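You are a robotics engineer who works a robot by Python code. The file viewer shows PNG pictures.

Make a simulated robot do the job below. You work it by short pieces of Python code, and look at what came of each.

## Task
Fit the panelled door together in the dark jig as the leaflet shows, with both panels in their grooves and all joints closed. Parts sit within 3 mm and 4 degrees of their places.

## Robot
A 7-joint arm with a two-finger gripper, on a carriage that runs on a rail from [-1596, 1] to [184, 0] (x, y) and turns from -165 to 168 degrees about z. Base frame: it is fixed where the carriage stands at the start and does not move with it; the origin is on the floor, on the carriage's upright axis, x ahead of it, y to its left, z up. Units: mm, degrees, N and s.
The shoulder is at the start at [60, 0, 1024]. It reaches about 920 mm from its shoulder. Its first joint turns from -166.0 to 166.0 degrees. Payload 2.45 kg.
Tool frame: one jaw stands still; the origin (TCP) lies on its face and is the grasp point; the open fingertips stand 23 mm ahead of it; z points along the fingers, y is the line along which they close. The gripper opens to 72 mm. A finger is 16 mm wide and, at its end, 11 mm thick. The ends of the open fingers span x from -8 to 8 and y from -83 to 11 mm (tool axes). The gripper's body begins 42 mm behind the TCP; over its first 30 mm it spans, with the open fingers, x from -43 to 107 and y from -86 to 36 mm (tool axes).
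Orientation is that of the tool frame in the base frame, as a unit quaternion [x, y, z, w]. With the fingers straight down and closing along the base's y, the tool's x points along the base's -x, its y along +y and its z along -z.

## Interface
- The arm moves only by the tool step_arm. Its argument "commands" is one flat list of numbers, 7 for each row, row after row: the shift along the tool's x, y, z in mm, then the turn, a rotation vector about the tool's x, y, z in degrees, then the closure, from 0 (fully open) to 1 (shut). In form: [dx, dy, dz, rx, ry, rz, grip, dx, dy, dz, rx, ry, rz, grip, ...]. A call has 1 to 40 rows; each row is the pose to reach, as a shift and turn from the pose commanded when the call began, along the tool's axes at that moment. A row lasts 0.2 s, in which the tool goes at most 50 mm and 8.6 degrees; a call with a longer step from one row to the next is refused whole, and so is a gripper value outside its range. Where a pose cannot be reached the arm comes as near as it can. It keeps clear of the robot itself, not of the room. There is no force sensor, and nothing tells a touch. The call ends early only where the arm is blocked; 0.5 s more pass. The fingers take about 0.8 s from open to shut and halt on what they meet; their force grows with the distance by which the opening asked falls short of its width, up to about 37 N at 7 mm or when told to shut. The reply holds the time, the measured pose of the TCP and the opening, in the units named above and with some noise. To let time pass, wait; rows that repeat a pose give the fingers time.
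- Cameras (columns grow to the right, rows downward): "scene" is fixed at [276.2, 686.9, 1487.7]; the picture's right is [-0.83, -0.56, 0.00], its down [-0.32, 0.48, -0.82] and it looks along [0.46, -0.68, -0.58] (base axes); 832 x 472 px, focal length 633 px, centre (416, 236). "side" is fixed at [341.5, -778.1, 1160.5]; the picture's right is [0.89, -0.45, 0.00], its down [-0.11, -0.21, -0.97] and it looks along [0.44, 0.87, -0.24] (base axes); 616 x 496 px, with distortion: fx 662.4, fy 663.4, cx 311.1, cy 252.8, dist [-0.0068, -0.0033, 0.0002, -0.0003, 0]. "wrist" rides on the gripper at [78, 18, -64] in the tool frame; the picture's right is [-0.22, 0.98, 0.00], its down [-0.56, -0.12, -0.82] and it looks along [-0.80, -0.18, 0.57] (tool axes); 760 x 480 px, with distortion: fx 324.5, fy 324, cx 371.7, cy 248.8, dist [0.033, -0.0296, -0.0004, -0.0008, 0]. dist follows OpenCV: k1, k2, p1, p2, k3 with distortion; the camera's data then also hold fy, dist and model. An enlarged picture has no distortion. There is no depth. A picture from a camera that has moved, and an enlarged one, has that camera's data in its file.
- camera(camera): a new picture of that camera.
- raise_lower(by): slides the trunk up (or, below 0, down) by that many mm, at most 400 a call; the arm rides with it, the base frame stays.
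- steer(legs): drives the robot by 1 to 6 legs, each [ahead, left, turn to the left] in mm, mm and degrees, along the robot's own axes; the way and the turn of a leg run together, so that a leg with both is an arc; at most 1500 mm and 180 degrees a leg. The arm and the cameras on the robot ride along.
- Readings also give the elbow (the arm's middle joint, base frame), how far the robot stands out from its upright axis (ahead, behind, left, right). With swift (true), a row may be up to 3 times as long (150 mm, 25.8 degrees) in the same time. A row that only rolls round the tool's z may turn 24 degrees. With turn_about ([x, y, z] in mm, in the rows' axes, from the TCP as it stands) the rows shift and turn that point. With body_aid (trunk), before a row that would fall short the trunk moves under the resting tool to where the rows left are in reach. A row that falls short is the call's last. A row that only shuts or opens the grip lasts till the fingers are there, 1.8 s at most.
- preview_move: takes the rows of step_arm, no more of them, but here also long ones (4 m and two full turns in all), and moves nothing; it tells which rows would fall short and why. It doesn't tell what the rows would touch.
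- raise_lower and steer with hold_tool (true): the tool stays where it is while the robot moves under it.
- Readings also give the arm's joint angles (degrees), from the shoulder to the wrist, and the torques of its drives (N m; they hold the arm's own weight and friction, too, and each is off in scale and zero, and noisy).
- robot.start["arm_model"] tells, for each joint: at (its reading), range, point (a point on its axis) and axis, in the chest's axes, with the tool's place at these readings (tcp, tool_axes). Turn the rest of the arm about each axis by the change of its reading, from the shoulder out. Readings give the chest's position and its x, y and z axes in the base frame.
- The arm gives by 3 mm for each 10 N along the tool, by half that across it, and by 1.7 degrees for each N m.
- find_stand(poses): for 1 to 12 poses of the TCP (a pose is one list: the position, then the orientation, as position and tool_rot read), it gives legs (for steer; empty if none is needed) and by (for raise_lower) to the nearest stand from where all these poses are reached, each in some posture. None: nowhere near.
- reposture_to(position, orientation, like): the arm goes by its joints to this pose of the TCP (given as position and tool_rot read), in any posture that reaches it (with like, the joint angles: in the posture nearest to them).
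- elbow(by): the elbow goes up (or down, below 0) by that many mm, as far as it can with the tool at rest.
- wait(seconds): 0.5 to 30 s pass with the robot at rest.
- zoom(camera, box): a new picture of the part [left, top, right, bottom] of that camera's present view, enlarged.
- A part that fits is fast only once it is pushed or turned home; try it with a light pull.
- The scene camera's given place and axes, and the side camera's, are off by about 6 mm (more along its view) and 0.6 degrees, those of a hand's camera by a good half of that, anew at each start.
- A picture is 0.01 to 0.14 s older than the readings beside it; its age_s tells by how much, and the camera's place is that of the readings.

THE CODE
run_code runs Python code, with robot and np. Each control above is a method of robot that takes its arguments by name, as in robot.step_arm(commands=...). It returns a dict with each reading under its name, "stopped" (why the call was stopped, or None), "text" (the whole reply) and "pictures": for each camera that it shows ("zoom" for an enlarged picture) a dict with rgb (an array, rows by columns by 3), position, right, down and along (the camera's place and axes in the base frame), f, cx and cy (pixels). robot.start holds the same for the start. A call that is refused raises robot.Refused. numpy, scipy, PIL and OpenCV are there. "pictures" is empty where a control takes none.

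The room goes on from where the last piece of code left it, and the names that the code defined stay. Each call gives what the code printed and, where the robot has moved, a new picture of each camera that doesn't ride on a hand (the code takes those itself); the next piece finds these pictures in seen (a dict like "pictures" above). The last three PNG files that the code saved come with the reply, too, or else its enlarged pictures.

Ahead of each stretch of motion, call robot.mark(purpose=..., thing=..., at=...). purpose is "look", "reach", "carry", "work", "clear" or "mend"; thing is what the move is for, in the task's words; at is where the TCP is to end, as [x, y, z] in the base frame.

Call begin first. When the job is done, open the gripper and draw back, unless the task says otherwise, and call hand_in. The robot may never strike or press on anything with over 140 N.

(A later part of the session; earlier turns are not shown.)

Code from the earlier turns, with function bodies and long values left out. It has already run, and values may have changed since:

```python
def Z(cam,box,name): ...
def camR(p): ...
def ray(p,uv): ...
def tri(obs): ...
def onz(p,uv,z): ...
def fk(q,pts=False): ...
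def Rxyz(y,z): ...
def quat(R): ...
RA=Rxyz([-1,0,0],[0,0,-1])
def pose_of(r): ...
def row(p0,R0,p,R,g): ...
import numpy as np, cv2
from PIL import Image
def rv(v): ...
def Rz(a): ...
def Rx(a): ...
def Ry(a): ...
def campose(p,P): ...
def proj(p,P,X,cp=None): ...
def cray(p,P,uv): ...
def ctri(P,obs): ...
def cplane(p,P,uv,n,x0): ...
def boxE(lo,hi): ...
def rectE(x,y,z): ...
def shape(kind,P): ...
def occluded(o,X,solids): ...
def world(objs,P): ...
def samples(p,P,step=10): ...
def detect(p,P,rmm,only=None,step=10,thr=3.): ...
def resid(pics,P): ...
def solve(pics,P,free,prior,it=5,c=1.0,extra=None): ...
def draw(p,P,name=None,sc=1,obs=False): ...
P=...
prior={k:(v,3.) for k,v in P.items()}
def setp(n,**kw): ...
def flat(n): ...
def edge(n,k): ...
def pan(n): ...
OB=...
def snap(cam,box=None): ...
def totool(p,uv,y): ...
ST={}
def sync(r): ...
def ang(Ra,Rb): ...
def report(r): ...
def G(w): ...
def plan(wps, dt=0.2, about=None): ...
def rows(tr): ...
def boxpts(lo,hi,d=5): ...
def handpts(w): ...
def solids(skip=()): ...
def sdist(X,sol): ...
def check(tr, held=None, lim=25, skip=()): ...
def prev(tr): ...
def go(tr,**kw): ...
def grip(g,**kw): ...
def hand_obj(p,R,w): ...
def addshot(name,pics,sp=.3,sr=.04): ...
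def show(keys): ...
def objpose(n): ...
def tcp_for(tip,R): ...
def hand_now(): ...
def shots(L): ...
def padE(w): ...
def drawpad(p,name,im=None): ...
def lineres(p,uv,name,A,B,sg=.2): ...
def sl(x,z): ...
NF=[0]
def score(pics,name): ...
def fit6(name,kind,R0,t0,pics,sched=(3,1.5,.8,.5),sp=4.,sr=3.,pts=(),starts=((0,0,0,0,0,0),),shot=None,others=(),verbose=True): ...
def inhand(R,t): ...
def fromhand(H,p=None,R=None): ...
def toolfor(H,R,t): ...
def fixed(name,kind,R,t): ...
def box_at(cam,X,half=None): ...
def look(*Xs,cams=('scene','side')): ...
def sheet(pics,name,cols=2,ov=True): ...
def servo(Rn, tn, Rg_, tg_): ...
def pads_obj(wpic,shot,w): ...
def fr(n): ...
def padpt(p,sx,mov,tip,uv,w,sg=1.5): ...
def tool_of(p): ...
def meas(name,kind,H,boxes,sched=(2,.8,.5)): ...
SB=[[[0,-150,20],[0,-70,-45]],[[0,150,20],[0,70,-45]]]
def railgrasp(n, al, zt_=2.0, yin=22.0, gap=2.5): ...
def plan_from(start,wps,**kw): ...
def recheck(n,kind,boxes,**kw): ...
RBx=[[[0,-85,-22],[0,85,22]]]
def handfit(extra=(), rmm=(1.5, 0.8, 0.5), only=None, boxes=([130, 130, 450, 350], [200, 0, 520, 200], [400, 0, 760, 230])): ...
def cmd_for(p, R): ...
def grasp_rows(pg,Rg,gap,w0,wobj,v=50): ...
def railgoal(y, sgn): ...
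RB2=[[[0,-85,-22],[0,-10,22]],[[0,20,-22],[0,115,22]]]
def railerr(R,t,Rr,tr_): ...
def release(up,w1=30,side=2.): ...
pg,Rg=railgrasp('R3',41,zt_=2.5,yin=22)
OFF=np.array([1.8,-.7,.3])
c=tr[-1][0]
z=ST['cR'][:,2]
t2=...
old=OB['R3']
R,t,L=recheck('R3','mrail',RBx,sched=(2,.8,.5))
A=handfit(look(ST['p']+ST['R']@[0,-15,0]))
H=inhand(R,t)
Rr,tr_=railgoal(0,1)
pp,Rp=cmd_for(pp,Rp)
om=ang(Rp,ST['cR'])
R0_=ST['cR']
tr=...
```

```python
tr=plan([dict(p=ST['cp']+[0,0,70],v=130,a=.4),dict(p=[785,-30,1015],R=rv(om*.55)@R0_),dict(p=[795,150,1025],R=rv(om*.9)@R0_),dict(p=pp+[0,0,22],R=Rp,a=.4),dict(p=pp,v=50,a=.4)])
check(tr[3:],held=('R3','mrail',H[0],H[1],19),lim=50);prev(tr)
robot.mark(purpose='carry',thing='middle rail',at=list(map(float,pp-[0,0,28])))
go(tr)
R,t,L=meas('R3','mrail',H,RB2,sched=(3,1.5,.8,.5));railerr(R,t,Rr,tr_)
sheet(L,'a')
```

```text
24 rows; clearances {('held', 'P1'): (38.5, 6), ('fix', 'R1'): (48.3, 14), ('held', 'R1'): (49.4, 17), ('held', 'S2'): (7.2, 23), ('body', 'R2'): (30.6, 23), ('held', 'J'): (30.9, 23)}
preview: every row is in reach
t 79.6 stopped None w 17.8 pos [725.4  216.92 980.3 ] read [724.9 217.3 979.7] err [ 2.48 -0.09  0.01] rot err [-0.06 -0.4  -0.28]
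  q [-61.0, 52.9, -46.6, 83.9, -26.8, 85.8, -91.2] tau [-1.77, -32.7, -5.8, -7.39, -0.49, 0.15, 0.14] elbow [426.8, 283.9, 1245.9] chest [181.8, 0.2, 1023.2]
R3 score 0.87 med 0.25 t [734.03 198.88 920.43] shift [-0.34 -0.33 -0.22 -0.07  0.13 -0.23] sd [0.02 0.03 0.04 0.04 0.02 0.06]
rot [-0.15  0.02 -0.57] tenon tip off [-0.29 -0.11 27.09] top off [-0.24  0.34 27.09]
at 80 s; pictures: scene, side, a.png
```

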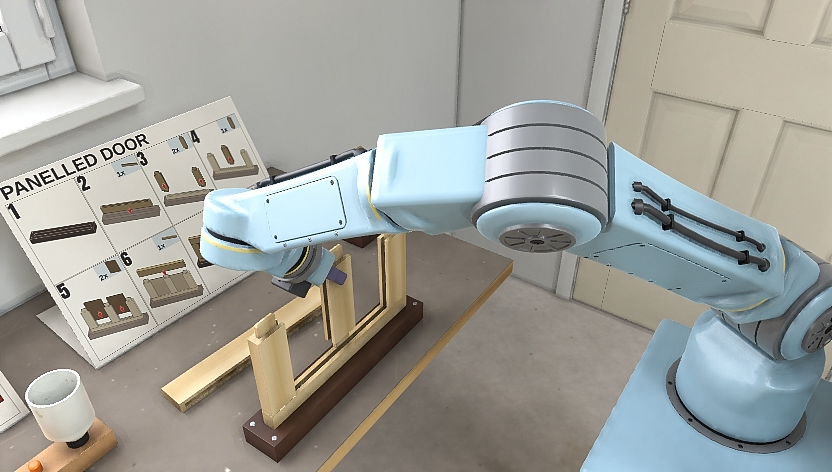

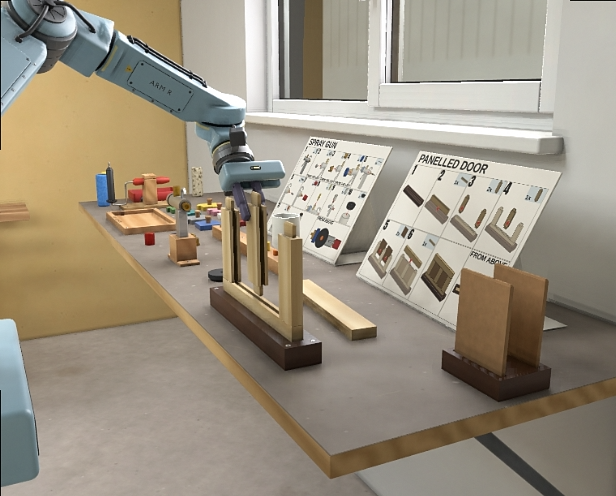

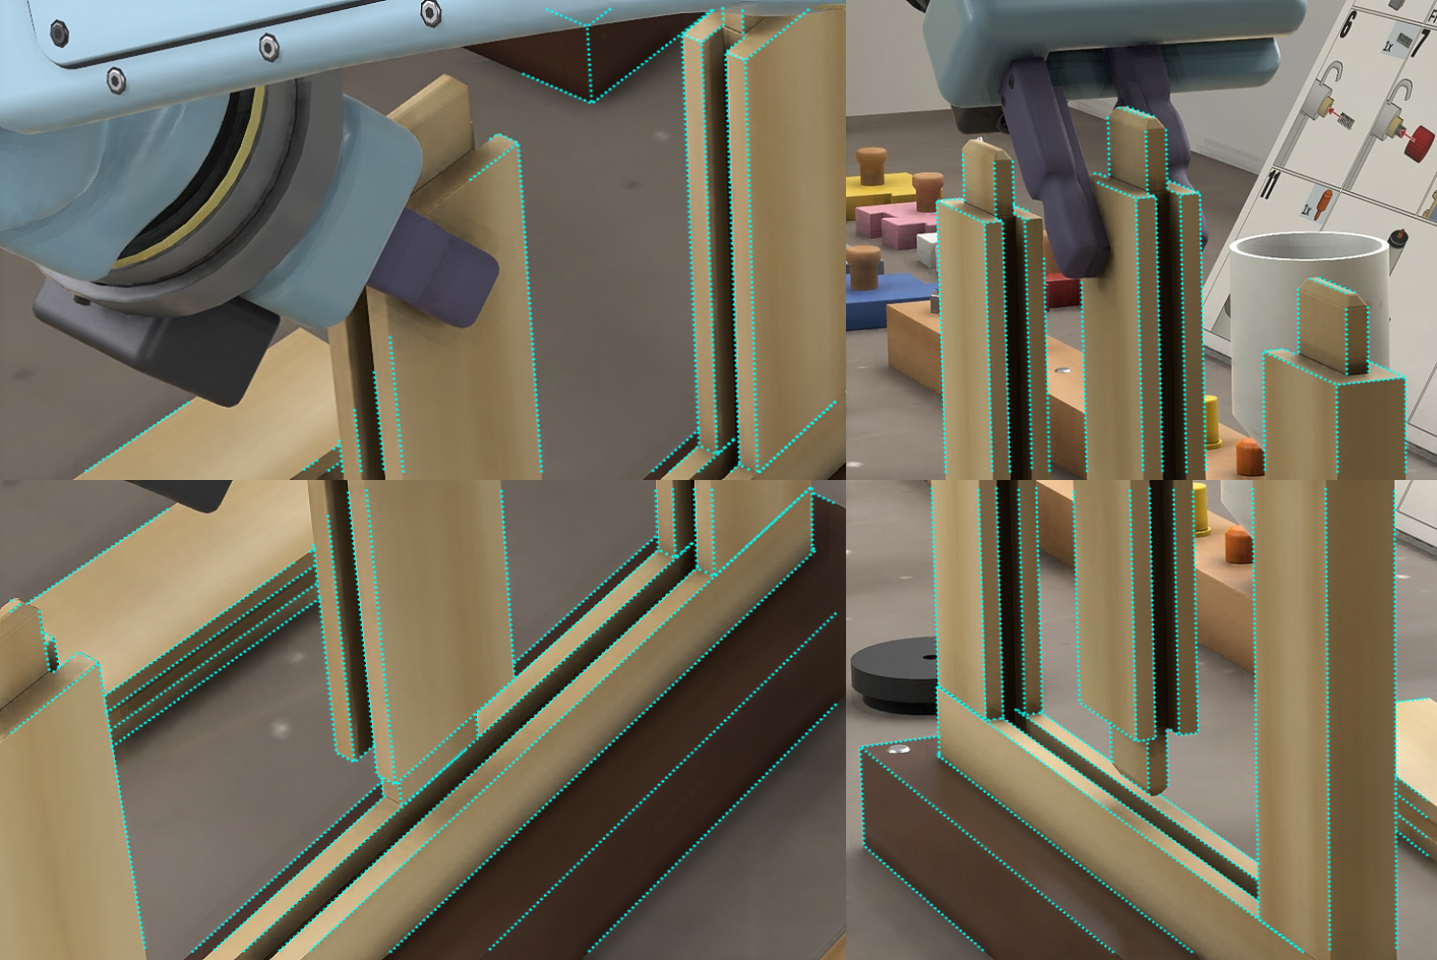

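```python
pp,Rp=servo(R,t,Rr,tr_+[0,.3,0])
robot.mark(purpose='carry',thing='middle rail',at=list(map(float,pp)))
tr=plan([dict(p=pp+[0,0,22],R=Rp,v=20,a=.2),dict(p=pp+[0,0,7],v=22,a=.2)])
H=inhand(R,t);go(tr)
R,t,L=meas('R3','mrail',H,RB2,sched=(3,1.5,.8,.5));railerr(R,t,Rr,tr_)
if (t-tr_)[2]<8.5:
    pp,Rp=servo(R,t,Rr,tr_)
    robot.mark(purpose='work',thing='middle rail',at=list(map(float,pp)))
    tr=plan([dict(p=pp+[0,0,3],R=Rp,v=18,a=.2),dict(p=pp+[0,0,-3.5],v=15,a=.2)])
    H=inhand(R,t);go(tr)
    R,t,L=meas('R3','mrail',H,RB2,sched=(3,1.5,.8,.5));railerr(R,t,Rr,tr_)
R_,t_,_=recheck('S2','stile',SB,sched=(1.5,.8,.5))
sheet([L[2],L[3]],'a',ov=False)
```

```text
t 81.5 stopped None w 17.8 pos [725.31 216.31 960.6 ] read [724.6 216.5 960.1] err [ 2.22 -0.65  0.35] rot err [ 0.05 -0.11 -0.16]
  q [-61.0, 54.5, -46.4, 85.1, -24.3, 82.5, -90.2] tau [-2.42, -33.64, -5.95, -6.99, -0.44, 0.27, 0.1] elbow [434.4, 287.1, 1239.8] chest [180.1, -0.3, 1023.7]
R3 score 0.87 med 0.24 t [733.84 198.78 900.88] shift [-0.03  0.14  0.27  0.14 -0.09 -0.17] sd [0.02 0.03 0.04 0.05 0.02 0.06]
rot [ 0.24  0.2  -0.05] tenon tip off [-0.82  0.35  7.54] top off [-0.23 -0.37  7.54]
t 82.9 stopped None w 17.8 pos [724.88 217.96 952.05] read [723.3 218.  951.4] err [1.46 0.74 2.95] rot err [-0.11  0.01 -0.24]
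  q [-60.9, 55.4, -46.0, 84.9, -24.1, 82.0, -89.4] tau [-2.04, -28.69, -3.9, -5.82, 0.24, -0.16, 0.23] elbow [436.8, 290.0, 1232.3] chest [179.6, -0.4, 1023.8]
R3 score 0.86 med 0.23 t [734.04 199.51 893.33] shift [ 0.55 -0.51  0.87 -0.04 -0.07  0.02] sd [0.02 0.04 0.04 0.05 0.03 0.06]
rot [-0.19  0.05 -0.05] tenon tip off [-0.42  0.42 -0.  ] top off [-0.29  0.99 -0.01]
S2 score 0.89 med 0.22 t [734.53 199.03 805.79] shift [-0.2   0.14 -0.05 -0.01  0.13  0.  ] sd [0.05 0.05 0.05 0.02 0.16 0.02]
  moved [-0.2   0.14 -0.05] [-0.01  0.13  0.  ]
at 83 s; pictures: scene, side, a.png
```

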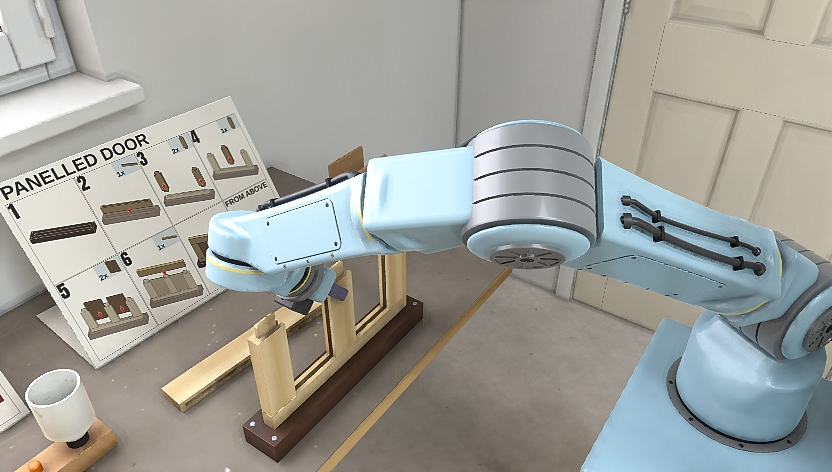

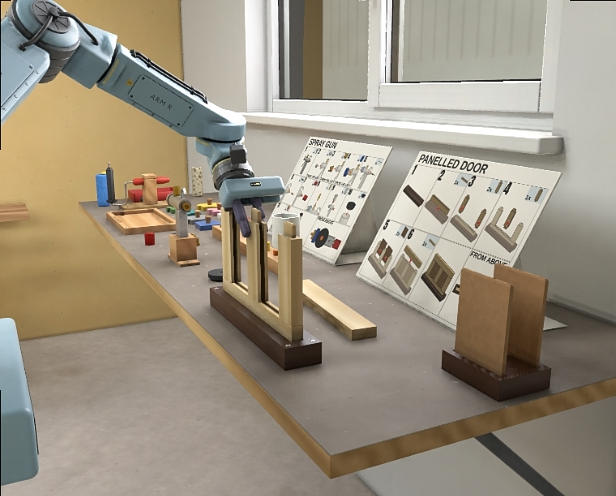

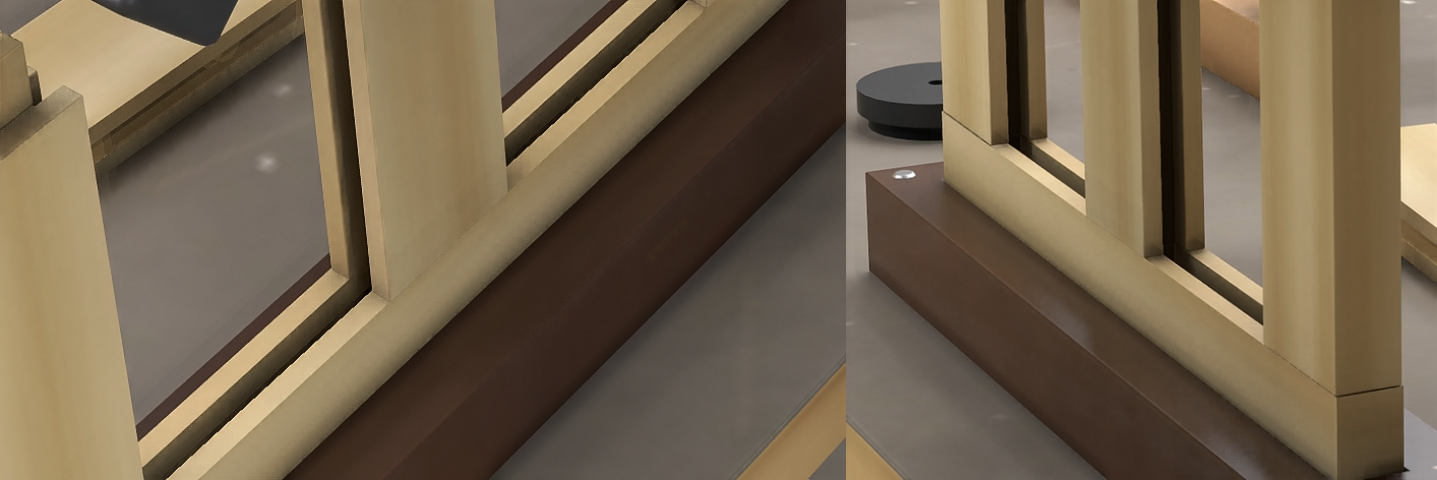

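```python
RS,tS=R_,t_;fixed('S2','stile',RS,tS);fixed('R3','mrail',R,t)
Rp1,tp1=objpose('P1');Rd,td=objpose('D')
piv=tp1+Rp1@[0,0,-73+11.6];top=piv+Rd@[0,0,146-11.6]
Rg=Rd@RA;pg=top+Rd@[-3,0,-3];print(piv,top,pg)
OFF=np.array([2.,-.3,.3])
tr=release(3.2);c=tr[-1][0];z=ST['cR'][:,2];om=ang(Rg,ST['cR'])
t2=plan_from(tr[-1],[dict(p=c-z*60+[0,0,8],v=120,a=.3),dict(p=[820,150,1035],R=rv(om*.35)@ST['cR'],a=.5),dict(p=pg-OFF+[0,0,72],R=Rg,g=G(22),a=.4),dict(p=pg-OFF+[0,0,38],v=60)])
check([(p+OFF,R,g) for p,R,g in t2[1:]],lim=45);prev(tr+t2)
```

```text
[ 925.   -126.2   789.47] [ 925.   -126.2   923.87] [ 922.   -126.19  920.87]
19 rows; clearances {('fix', 'R3'): (1.1, 0), ('mov', 'R3'): (10.1, 0), ('body', 'R2'): (14.5, 0), ('fix', 'P1'): (14.5, 18), ('mov', 'P1'): (18.3, 18), ('mov', 'P2'): (35.1, 18)}
preview: every row is in reach
at 83 s; pictures: scene, side
```

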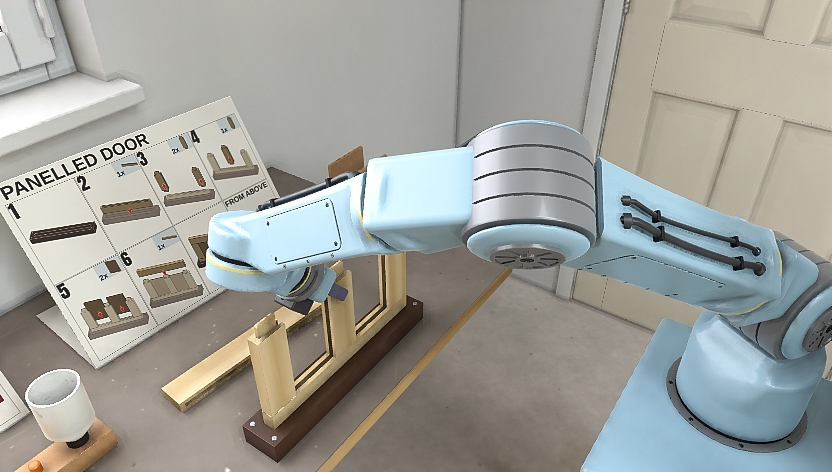

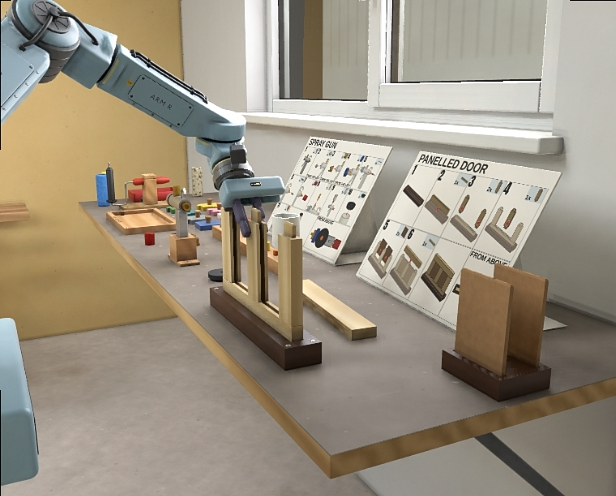

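```python
t2=plan_from(tr[-1],[dict(p=c-z*35+[-1,0,42],v=120,a=.3),dict(p=[820,140,1040],R=rv(om*.35)@ST['cR'],a=.5),dict(p=pg-OFF+[0,0,72],R=Rg,g=G(22),a=.4),dict(p=pg-OFF+[0,0,38],v=60)])
check([(p+OFF,R,g) for p,R,g in t2[2:]],lim=45)
robot.mark(purpose='reach',thing='first panel',at=list(map(float,pg)))
go(tr+t2)
PB=[[[0,-50,73],[0,50,0]],[[0,-50,-60],[0,50,0]]]
old=OB['P1'];R,t,L=recheck('P1','panel',PB,sched=(2,.8,.5));OB['P1']=old
A=handfit(look(ST['p']+ST['R']@[0,-15,0]))
for n,k in (('R1','rail'),('R3','mrail'),('R2','rail')):
    R_,t_,L2=recheck(n,k,RB2,sched=(2,.8,.5));print(ang(R_,railgoal(0,-1 if n=='R2' else 1)[0]))
sheet(L[:2]+A[:2],'a')
```

```text
18 rows; clearances {('fix', 'R3'): (11.8, 0), ('mov', 'R3'): (18.1, 0), ('body', 'R2'): (33.2, 0), ('fix', 'P1'): (14.5, 17), ('mov', 'P1'): (18.3, 17), ('mov', 'P2'): (35.1, 17)}
t 87.7 stopped None w 22.8 pos [ 921.48 -126.68  958.15] read [ 920.5 -126.1  957.3] err [ 1.47 -0.79 -0.42] rot err [-0.27  0.11  0.19]
  q [1.1, 61.4, -26.5, 47.3, -2.7, 89.7, -137.5] tau [-2.23, -41.11, -2.42, -8.36, 0.11, -0.04, 0.12] elbow [613.3, -25.5, 1185.0] chest [180.3, -0.6, 1023.2]
P1 score 0.92 med 0.25 t [ 927.3  -126.2   850.89] shift [-0.02 -0.01  0.06  0.02 -0.04 -0.03] sd [0.03 0.04 0.06 0.05 0.05 0.04]
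  moved [-0.02 -0.01  0.06] [ 0.02 -0.04 -0.03]
hand [ 920.73 -127.04  958.24] vs est [-0.75 -0.35  0.09] vs cmd [ 0.73 -1.14 -0.33] rot [-0.08  0.01  0.12] sd [0.05 0.07 0.06 0.02 0.01 0.01] med 0.39
R1 score 0.87 med 0.23 t [734.24  71.9  893.4 ] shift [-0.16  0.13  0.03  0.   -0.02  0.02] sd [0.02 0.04 0.03 0.04 0.02 0.06]
  moved [-0.16  0.13  0.03] [ 0.   -0.02  0.02]
[-0.06  0.06 -0.04]
R3 score 0.89 med 0.17 t [734.15 199.36 893.43] shift [ 0.11 -0.14  0.09  0.12  0.15  0.08] sd [0.02 0.03 0.03 0.03 0.02 0.06]
  moved [ 0.11 -0.14  0.09] [0.12 0.15 0.08]
[-0.07  0.07  0.03]
R2 score 0.83 med 0.26 t [734.86 326.21 893.48] shift [-0.18  0.16  0.14 -0.   -0.07  0.22] sd [0.02 0.03 0.04 0.03 0.02 0.06]
  moved [-0.18  0.16  0.14] [-0.   -0.07  0.22]
[-0.09  0.08 -0.09]
at 88 s; pictures: scene, side, a.png
```

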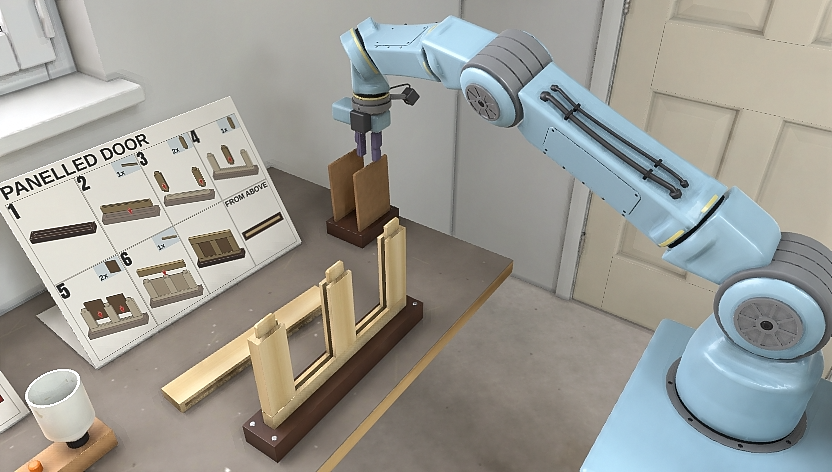

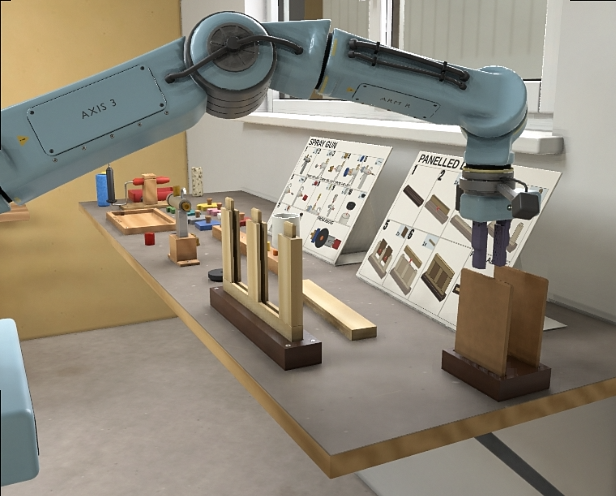

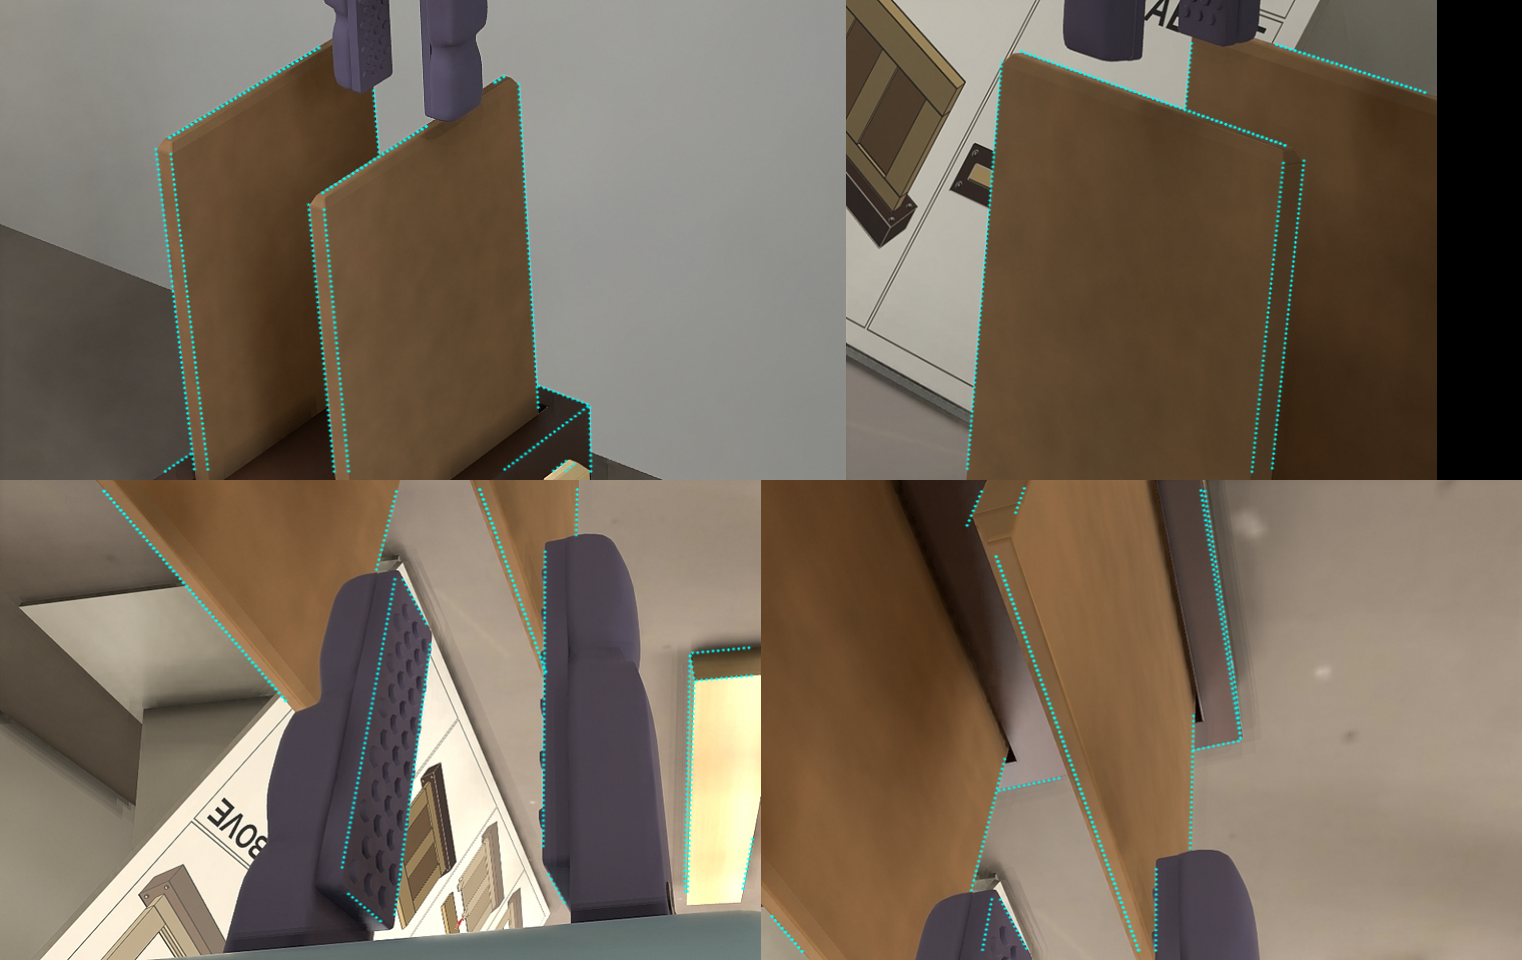

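```python
P['pC2']=1.75;P['pC']=3.2
for n in('P1','P2'): P[n+'.z']-=1.0
pg[0]=921.9
pc,Rc=cmd_for(pg,Rg)
tr=plan([dict(p=pc,R=Rc,v=55,a=.3,g=G(19))])
tr+=[(pc,Rc,G(12)),(pc,Rc,G(5)),(pc,Rc,1.),(pc,Rc,1.)]
check(tr[:-4])
robot.mark(purpose='reach',thing='first panel',at=list(map(float,pg)))
go(tr)
R,t=Rd.copy(),np.array([924.8,P['P1.y'],P['P1.z']]);fixed('P1','panel',R,t)
R,t,L=recheck('P1','panel',PB,sched=(2,.8,.5));print(ang(R,Rd))
A=handfit(look(ST['p']+ST['R']@[0,-15,0]));H=inhand(R,t);print(H)
def pangoal(a,b):
    Ra,ta=objpose(a);Rb,tb=objpose(b);c=(ta+tb)/2;d=ta-tb
    return Rz(np.degrees(np.arctan2(-d[0],d[1])))@np.eye(3),np.array([c[0],c[1],tS[2]+22.5-8+P['pH']/2])
Rr,tr_=pangoal('R2','R3');print(Rr,tr_)
zb=tS[2]+22.5+150      # tenon tops
pp,Rp=toolfor(H,Rr,np.r_[tr_[:2],zb+10+P['pH']/2]);pp,Rp=cmd_for(pp,Rp);print(pp)
tr=plan([dict(p=ST['cp']+[0,0,36],v=60,a=.25),dict(p=[850,20,1090],a=.5),dict(p=pp+[25,-10,18],R=Rp,a=.4),dict(p=pp,v=70,a=.4)])
check(tr[2:],held=('P1','panel',H[0],H[1],6),lim=45);prev(tr)
sheet(L[:2],'a')
```

```text
5 rows; clearances {('fix', 'P1'): (5.0, 4), ('mov', 'P1'): (7.3, 4)}
t 90.5 stopped None w 5.9 pos [ 923.14 -125.95  921.2 ] read [ 922.7 -126.2  920.2] err [ 1.97 -0.9  -0.01] rot err [-0.22  0.08  0.1 ]
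  q [1.1, 63.6, -25.4, 49.3, -0.7, 84.5, -135.4] tau [-2.4, -41.3, -2.46, -8.74, 0.07, 0.08, 0.06] elbow [621.9, -21.1, 1170.9] chest [180.3, -0.6, 1023.2]
P1 score 0.94 med 0.26 t [ 924.87 -126.58  850.3 ] shift [ 0.07 -0.38  0.46  0.02  0.1  -0.06] sd [0.03 0.04 0.06 0.05 0.05 0.04]
  moved [ 0.07 -0.38  0.46] [ 0.02  0.1  -0.06]
[ 0.02  0.1  -0.06]
hand [ 922.73 -125.83  920.77] vs est [-0.41  0.11 -0.43] vs cmd [ 1.56 -0.78 -0.44] rot [-0.11  0.07  0.08] sd [0.05 0.08 0.06 0.02 0.01 0.02] med 0.47
(array([[ 0., -1.,  0.],
       [-1., -0., -0.],
       [ 0., -0., -1.]]), array([ 0.7 , -2.22, 70.47]))
[[ 1.    0.01  0.  ]
 [-0.01  1.    0.  ]
 [ 0.    0.    1.  ]] [734.51 262.79 893.28]
[ 730.68  264.35 1132.19]
18 rows; clearances {('held', 'D'): (3.8, 0), ('held', 'table'): (33.4, 0), ('held', 'R3'): (12.7, 17), ('held', 'R2'): (11.7, 17)}
preview: every row is in reach
at 91 s; pictures: scene, side, a.png
```

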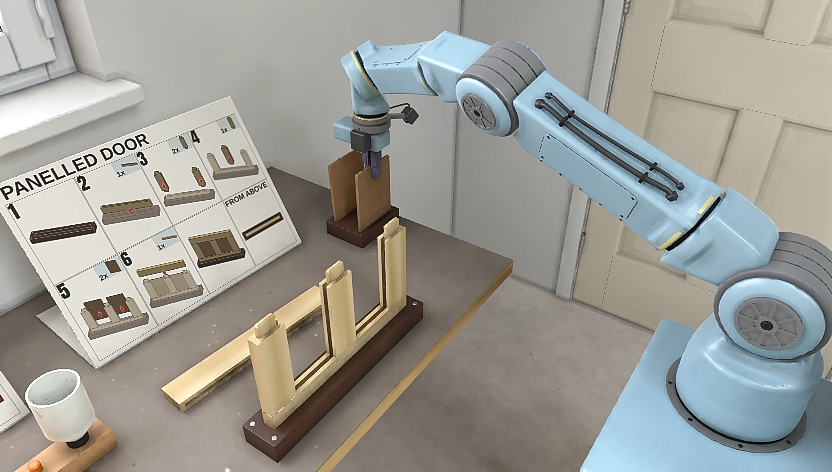

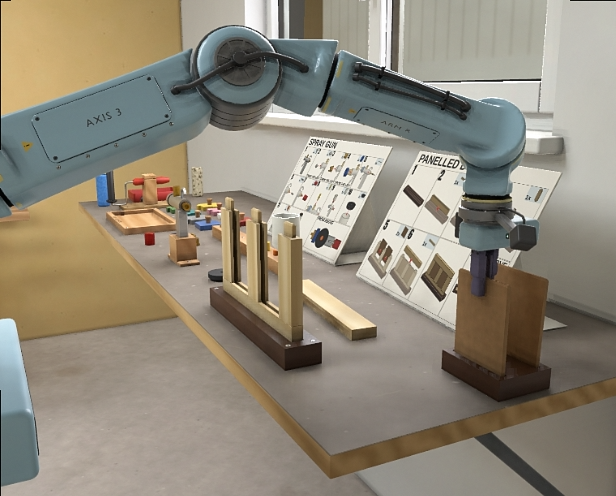

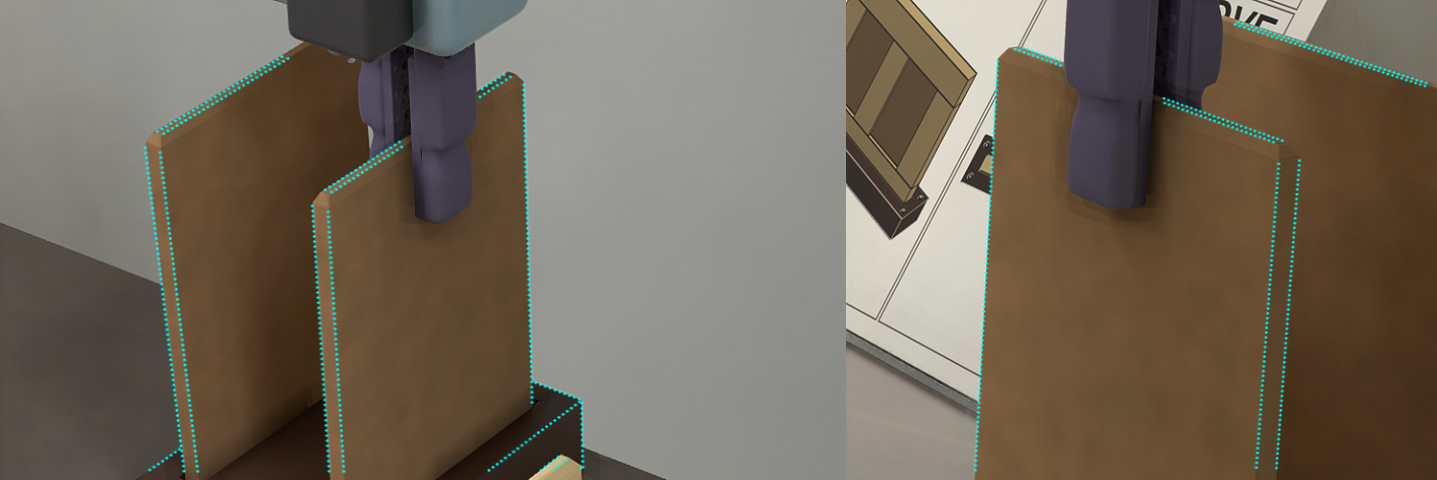

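```python
pp[2]-=3
tr=plan([dict(p=ST['cp']+[0,0,44],v=60,a=.25),dict(p=[850,20,1090],a=.5),dict(p=pp+[25,-10,20],R=Rp,a=.4),dict(p=pp,v=70,a=.4)])
robot.mark(purpose='carry',thing='first panel',at=list(map(float,pp-[0,0,165])))
go(tr)
R,t,L=meas('P1','panel',H,[[[0,-50,73],[0,50,0]],[[0,-50,-95],[0,50,-20]]],sched=(3,1.5,.8,.5))
kf='f%d'%NF[0];keys=fr(kf);pr=dict(prior);pr.update({q:(0,4) for q in keys})
for rmm in (1.5,.8,.5):
    for p in L: detect(p,P,rmm,only=('P1',))
    s,m=solve(L,P,keys+['pH','pW'],pr)
R,t=objpose('P1');print(P['pH'],P['pW'],s['pH'],s['pW']);fixed('P1','panel',R,t);H=inhand(R,t)
def panerr(R,t,Rr,tr_):
    print('rot',ang(R,Rr),'bottom off',Rr.T@((t-R[:,2]*72)-(tr_-Rr[:,2]*72)),'top off',Rr.T@((t+R[:,2]*72)-(tr_+Rr[:,2]*72)))
Rr,tr_=pangoal('R2','R3');panerr(R,t,Rr,tr_)
sheet(L,'a')
```

```text
t 94.8 stopped None w 5.9 pos [ 731.83  264.49 1128.49] read [ 730.5  265.5 1128.8] err [ 1.15  0.15 -0.71] rot err [-0.29  0.16  0.22]
  q [-47.2, 32.4, -31.3, 75.5, -10.7, 91.6, -101.1] tau [-1.86, -30.57, -2.47, -9.1, 0.02, 0.11, 0.08] elbow [421.5, 165.4, 1349.2] chest [180.3, -0.5, 1023.0]
P1 score 0.91 med 0.12 t [ 734.    263.7  1058.76] shift [ 0.01  0.21  0.74  0.23 -0.07  0.01] sd [0.03 0.04 0.05 0.05 0.04 0.03]
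144.51743121734594 96.48630775075496 0.09489691098156708 0.07942180387230564
rot [0.03 0.03 0.15] bottom off [ -0.55   0.96 166.89] top off [ -0.47   0.89 166.89]
at 95 s; pictures: scene, side, a.png
```

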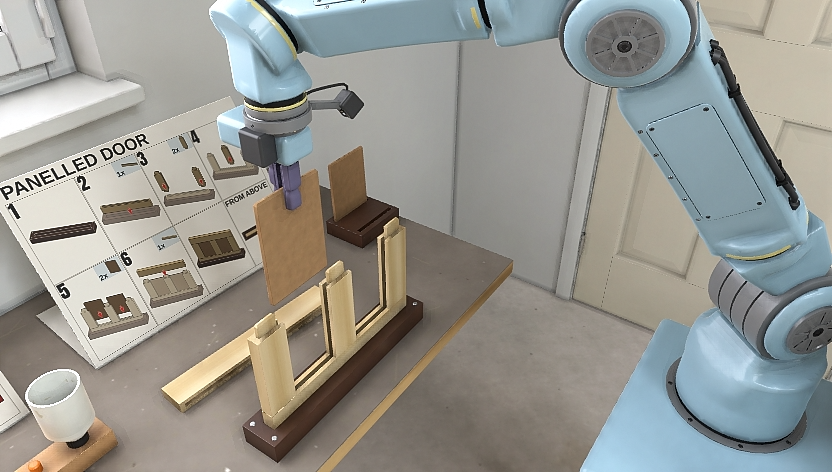

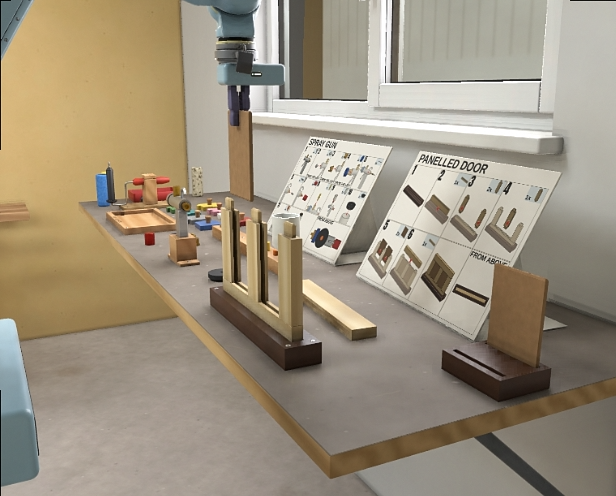

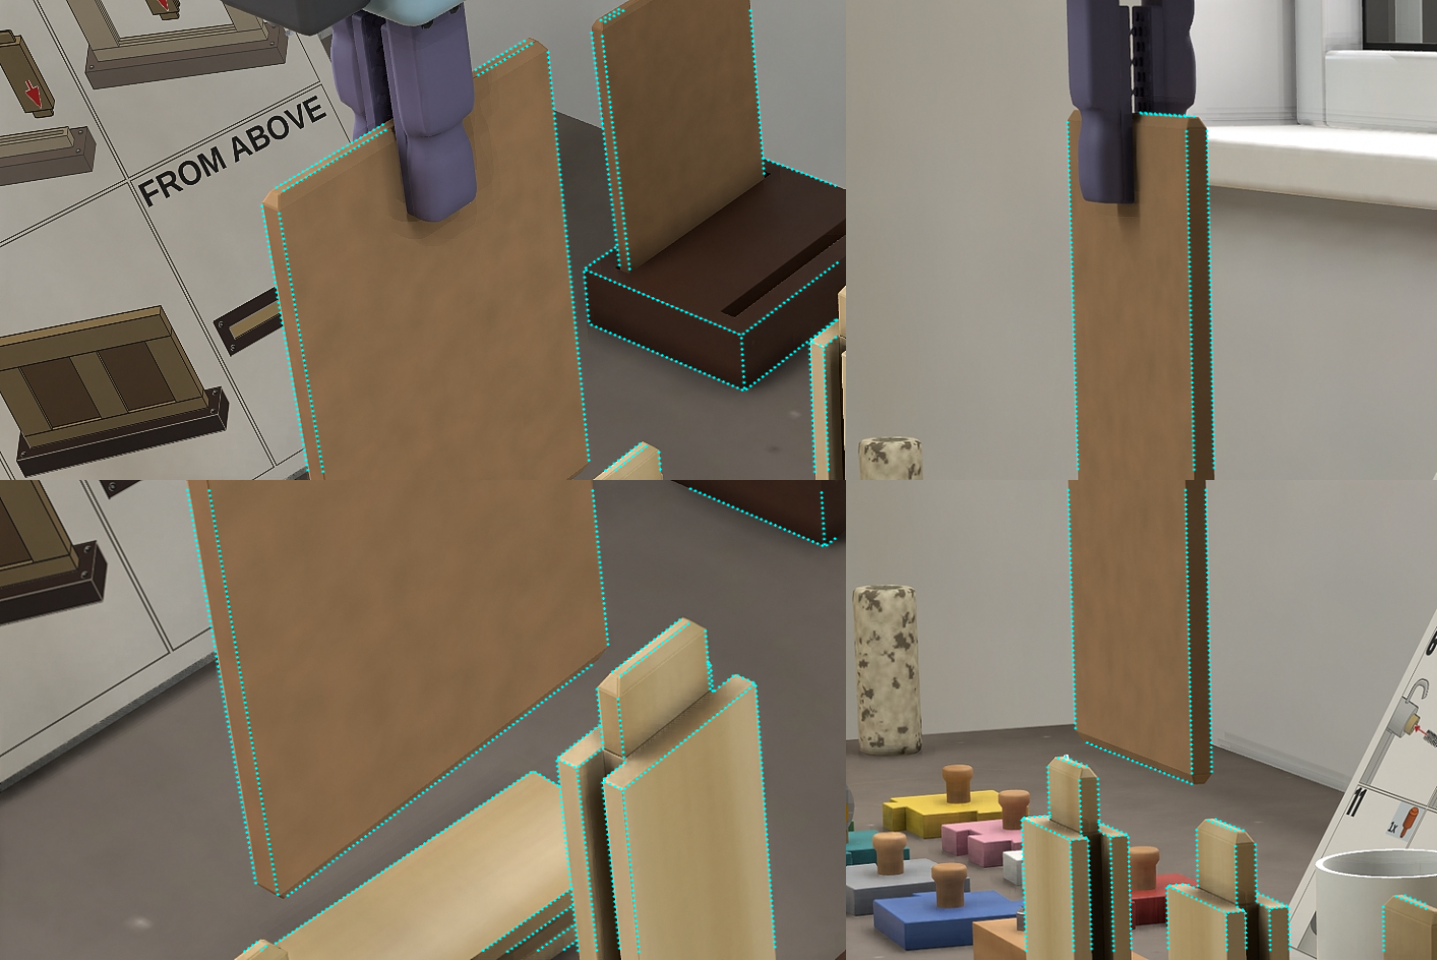

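```python
pp,Rp=servo(R,t,Rr,tr_)
robot.mark(purpose='carry',thing='first panel',at=list(map(float,pp)))
tr=plan([dict(p=pp+[0,0,161],R=Rp,v=22,a=.2),dict(p=pp+[0,0,130],v=28,a=.2)])
go(tr)
PB2=[[[0,-50,73],[0,50,0]],[[0,-50,-85],[0,50,-10]]]
R,t,L=meas('P1','panel',H,PB2,sched=(3,1.5,.8,.5));panerr(R,t,Rr,tr_)
sheet(L[2:],'a',ov=False)
```

```text
t 96.9 stopped None w 5.9 pos [ 732.85  263.1  1092.68] read [ 731.5  262.8 1092.6] err [ 1.7  -0.37  0.38] rot err [-0.2   0.19 -0.1 ]
  q [-47.1, 33.5, -30.5, 80.1, -7.3, 84.4, -98.7] tau [-1.99, -29.46, -2.45, -8.87, 0.08, -0.1, 0.1] elbow [426.0, 168.7, 1344.5] chest [180.2, -0.6, 1023.0]
P1 score 0.93 med 0.14 t [ 734.48  262.36 1023.05] shift [-0.54 -0.02 -0.59 -0.12  0.02 -0.07] sd [0.03 0.04 0.05 0.05 0.03 0.03]
rot [-0.02  0.05 -0.39] bottom off [ -0.09  -0.45 130.5 ] top off [  0.04  -0.4  130.5 ]
at 97 s; pictures: scene, side, a.png
```

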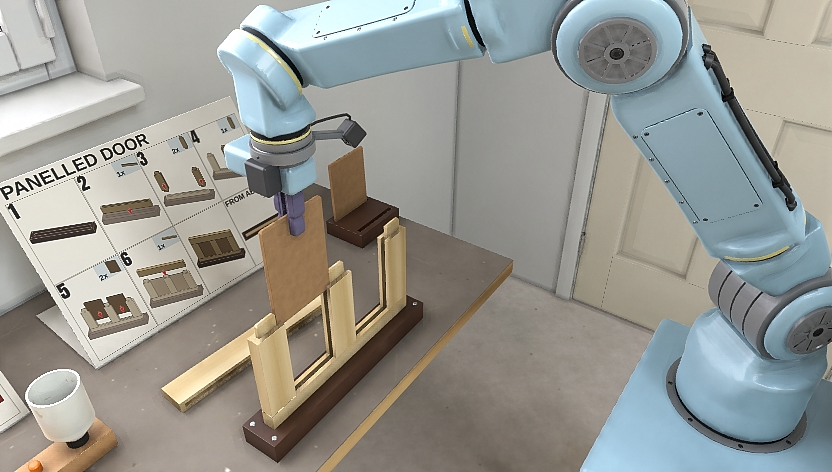

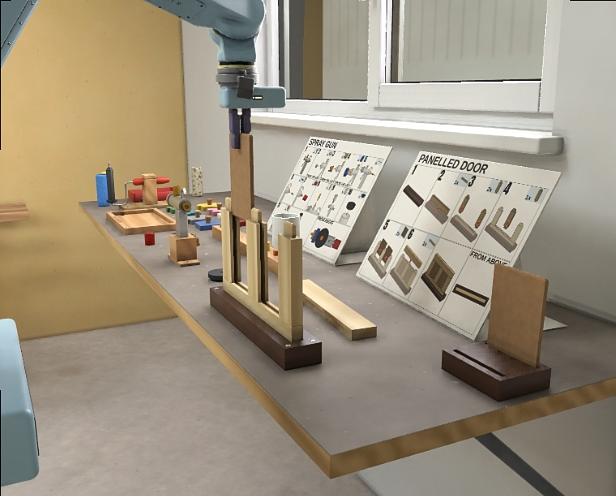

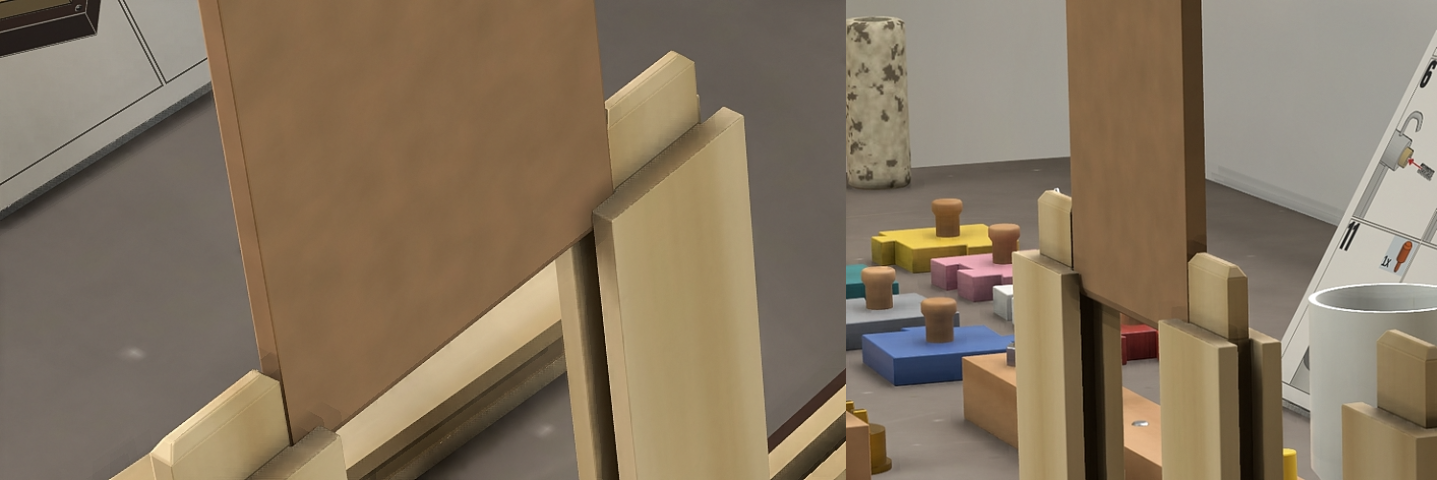

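```python
H=inhand(R,t);pp,Rp=servo(R,t,Rz(-.15)@Rr,tr_+[0,-.1,0])
tr=plan([dict(p=pp+[0,0,120],R=Rp,v=40,a=.2),dict(p=pp+[0,0,12],v=65,a=.4)])
go(tr)
R,t,L=meas('P1','panel',H,PB2,sched=(3,1.5,.8,.5));panerr(R,t,Rr,tr_)
e=t-tr_
if abs(e[2]-12)<2 and np.abs(e[:2]).max()<1.5:
    H=inhand(R,t);pp,Rp=servo(R,t,R,tr_)
    robot.mark(purpose='work',thing='first panel',at=list(map(float,pp)))
    tr=plan([dict(p=pp+[0,0,8],R=Rp,v=18,a=.2),dict(p=pp+[0,0,-3],v=16,a=.2)])
    go(tr)
    R,t,L=meas('P1','panel',H,PB2,sched=(3,1.5,.8,.5));panerr(R,t,Rr,tr_)
sheet(L,'a',ov=False)
```

```text
t 99.8 stopped None w 5.9 pos [732.76 263.81 973.87] read [731.8 264.4 973.5] err [1.65 0.06 0.07] rot err [-0.04  0.14  0.08]
  q [-47.0, 40.5, -29.4, 90.3, 5.4, 64.6, -97.1] tau [-1.35, -31.46, -2.9, -8.19, 0.03, -0.06, 0.02] elbow [453.0, 200.9, 1311.9] chest [181.8, -0.0, 1023.9]
P1 score 0.85 med 0.24 t [735.39 263.42 904.24] shift [ 0.86  0.12  0.    0.56 -0.26  0.29] sd [0.07 0.15 0.08 0.12 0.04 0.08]
rot [ 0.71 -0.31  0.32] bottom off [ 1.26  1.54 11.69] top off [ 0.5  -0.26 11.68]
t 101.1 stopped None w 5.9 pos [732.56 262.89 961.69] read [730.9 262.4 960.8] err [ 2.34 -0.24  2.58] rot err [-0.12  0.02 -0.12]
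  q [-46.8, 41.3, -29.0, 91.2, 6.3, 62.6, -96.7] tau [-2.05, -25.49, -2.78, -6.69, -0.04, -0.17, 0.09] elbow [457.6, 200.8, 1306.2] chest [181.5, -0.0, 1024.0]
P1 score 0.89 med 0.22 t [735.38 258.49 890.95] shift [ 0.05 -3.9  -1.11 -2.14  0.72 -1.1 ] sd [0.61 0.41 0.3  0.27 0.2  0.62]
rot [-1.5   0.29 -0.98] bottom off [ 0.53 -6.18 -1.58] top off [ 1.26 -2.41 -1.63]
at 101 s; pictures: scene, side, a.png
```

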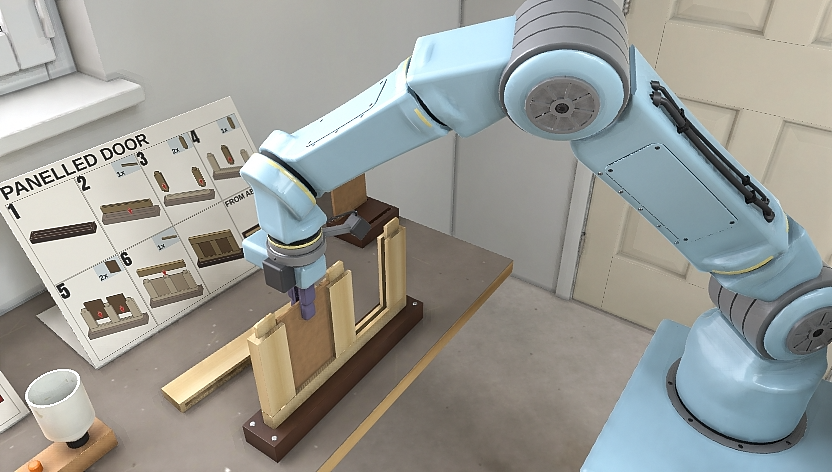

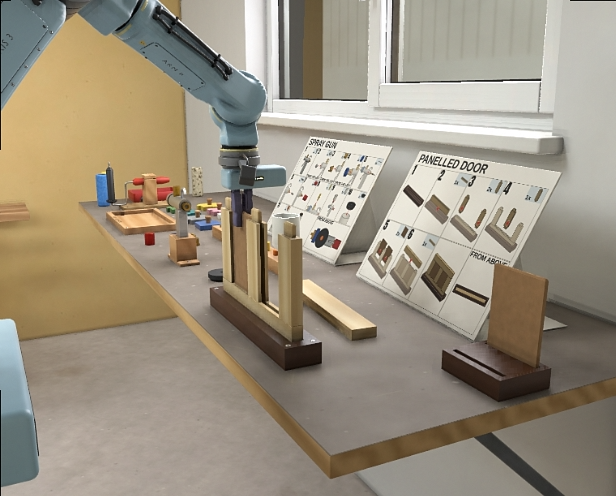

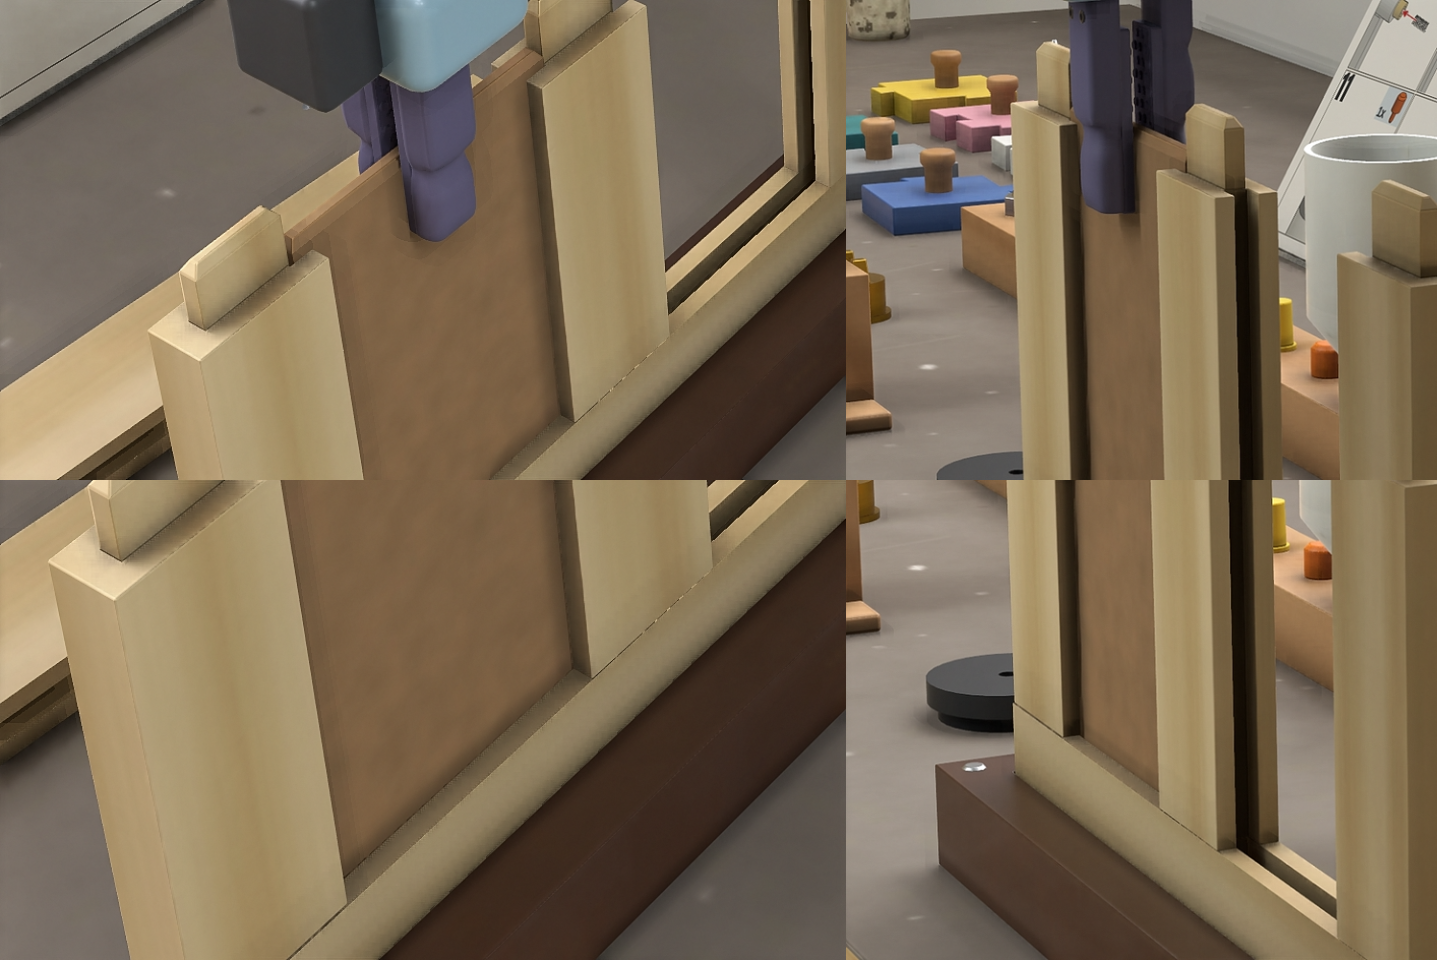

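```python
fixed('P1','panel',Rr,tr_)
P['P2.z']=923.3-P['pH']/2;P['P2.x']+=.0362*(P['P2.z']-849.8)
Rp2,tp2=objpose('P2');piv=tp2+Rp2@[0,0,-P['pH']/2+11];piv[0]-=.15;print(piv)
def p2grasp(th,phi=1.8,dy=4):
    Rl=Rd@Ry(-phi);Rg=Rl@Rx(-th)@RA;tip=piv+Rl@[-3,dy,P['pH']-11-22]
    return tip-23*Rg[:,2],Rg,Rl
OFF=np.array([1.5,-.8,-.4])
for th in (15,20,25):
    pg,Rg,Rl=p2grasp(th);print(th,pg,np.linalg.norm(pg-181.6*Rg[:,2]-[242,0,1093]))
    for dx in (0,2,4):
        print(dx,robot.preview_move(commands=row(ST['cp'],ST['cR'],pg-OFF+[dx,0,-70],Rg,0))['text'][:110])
    Hh=(Rg.T@Rl,Rg.T@(piv+Rl@[0,0,P['pH']/2-11]-pg));Rr2,tr2=pangoal('R3','R1');pp,Rp=toolfor(Hh,Rr2,tr2-[0,0,3]);check([(pp,Rp,G(18))],lim=40,skip=('P2',))
```

```text
[ 985.08 -126.37  789.82]
15 [ 977.9 -116.4  923.4] 733.7937686673052
0 every row is in reach
2 every row is in reach
4 would fall short: row 1 (row 1: the arm is stretched; short by 5.0 mm and 0.0 degrees; no clear posture reache
1 rows; clearances {('fix', 'R1'): (37.7, 0), ('fix', 'R3'): (22.4, 0), ('mov', 'R1'): (38.1, 0), ('mov', 'R3'): (23.1, 0), ('body', 'R3'): (15.8, 0), ('body', 'P1'): (34.4, 0)}
20 [ 977.92 -114.49  922.79] 732.559318950921
0 every row is in reach
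2 every row is in reach
4 every row is in reach
1 rows; clearances {('fix', 'R1'): (37.9, 0), ('fix', 'R3'): (19.9, 0), ('mov', 'R1'): (38.3, 0), ('mov', 'R3'): (20.6, 0), ('body', 'R3'): (10.4, 0), ('body', 'P1'): (27.5, 0)}
25 [ 977.95 -112.63  922.03] 731.8405405565213
0 every row is in reach
2 every row is in reach
4 every row is in reach
1 rows; clearances {('fix', 'R1'): (38.1, 0), ('fix', 'R3'): (16.9, 0), ('mov', 'R1'): (38.6, 0), ('mov', 'R3'): (18.1, 0), ('body', 'R3'): (4.7, 0), ('body', 'P1'): (20.5, 0)}
at 101 s; pictures: scene, side
```

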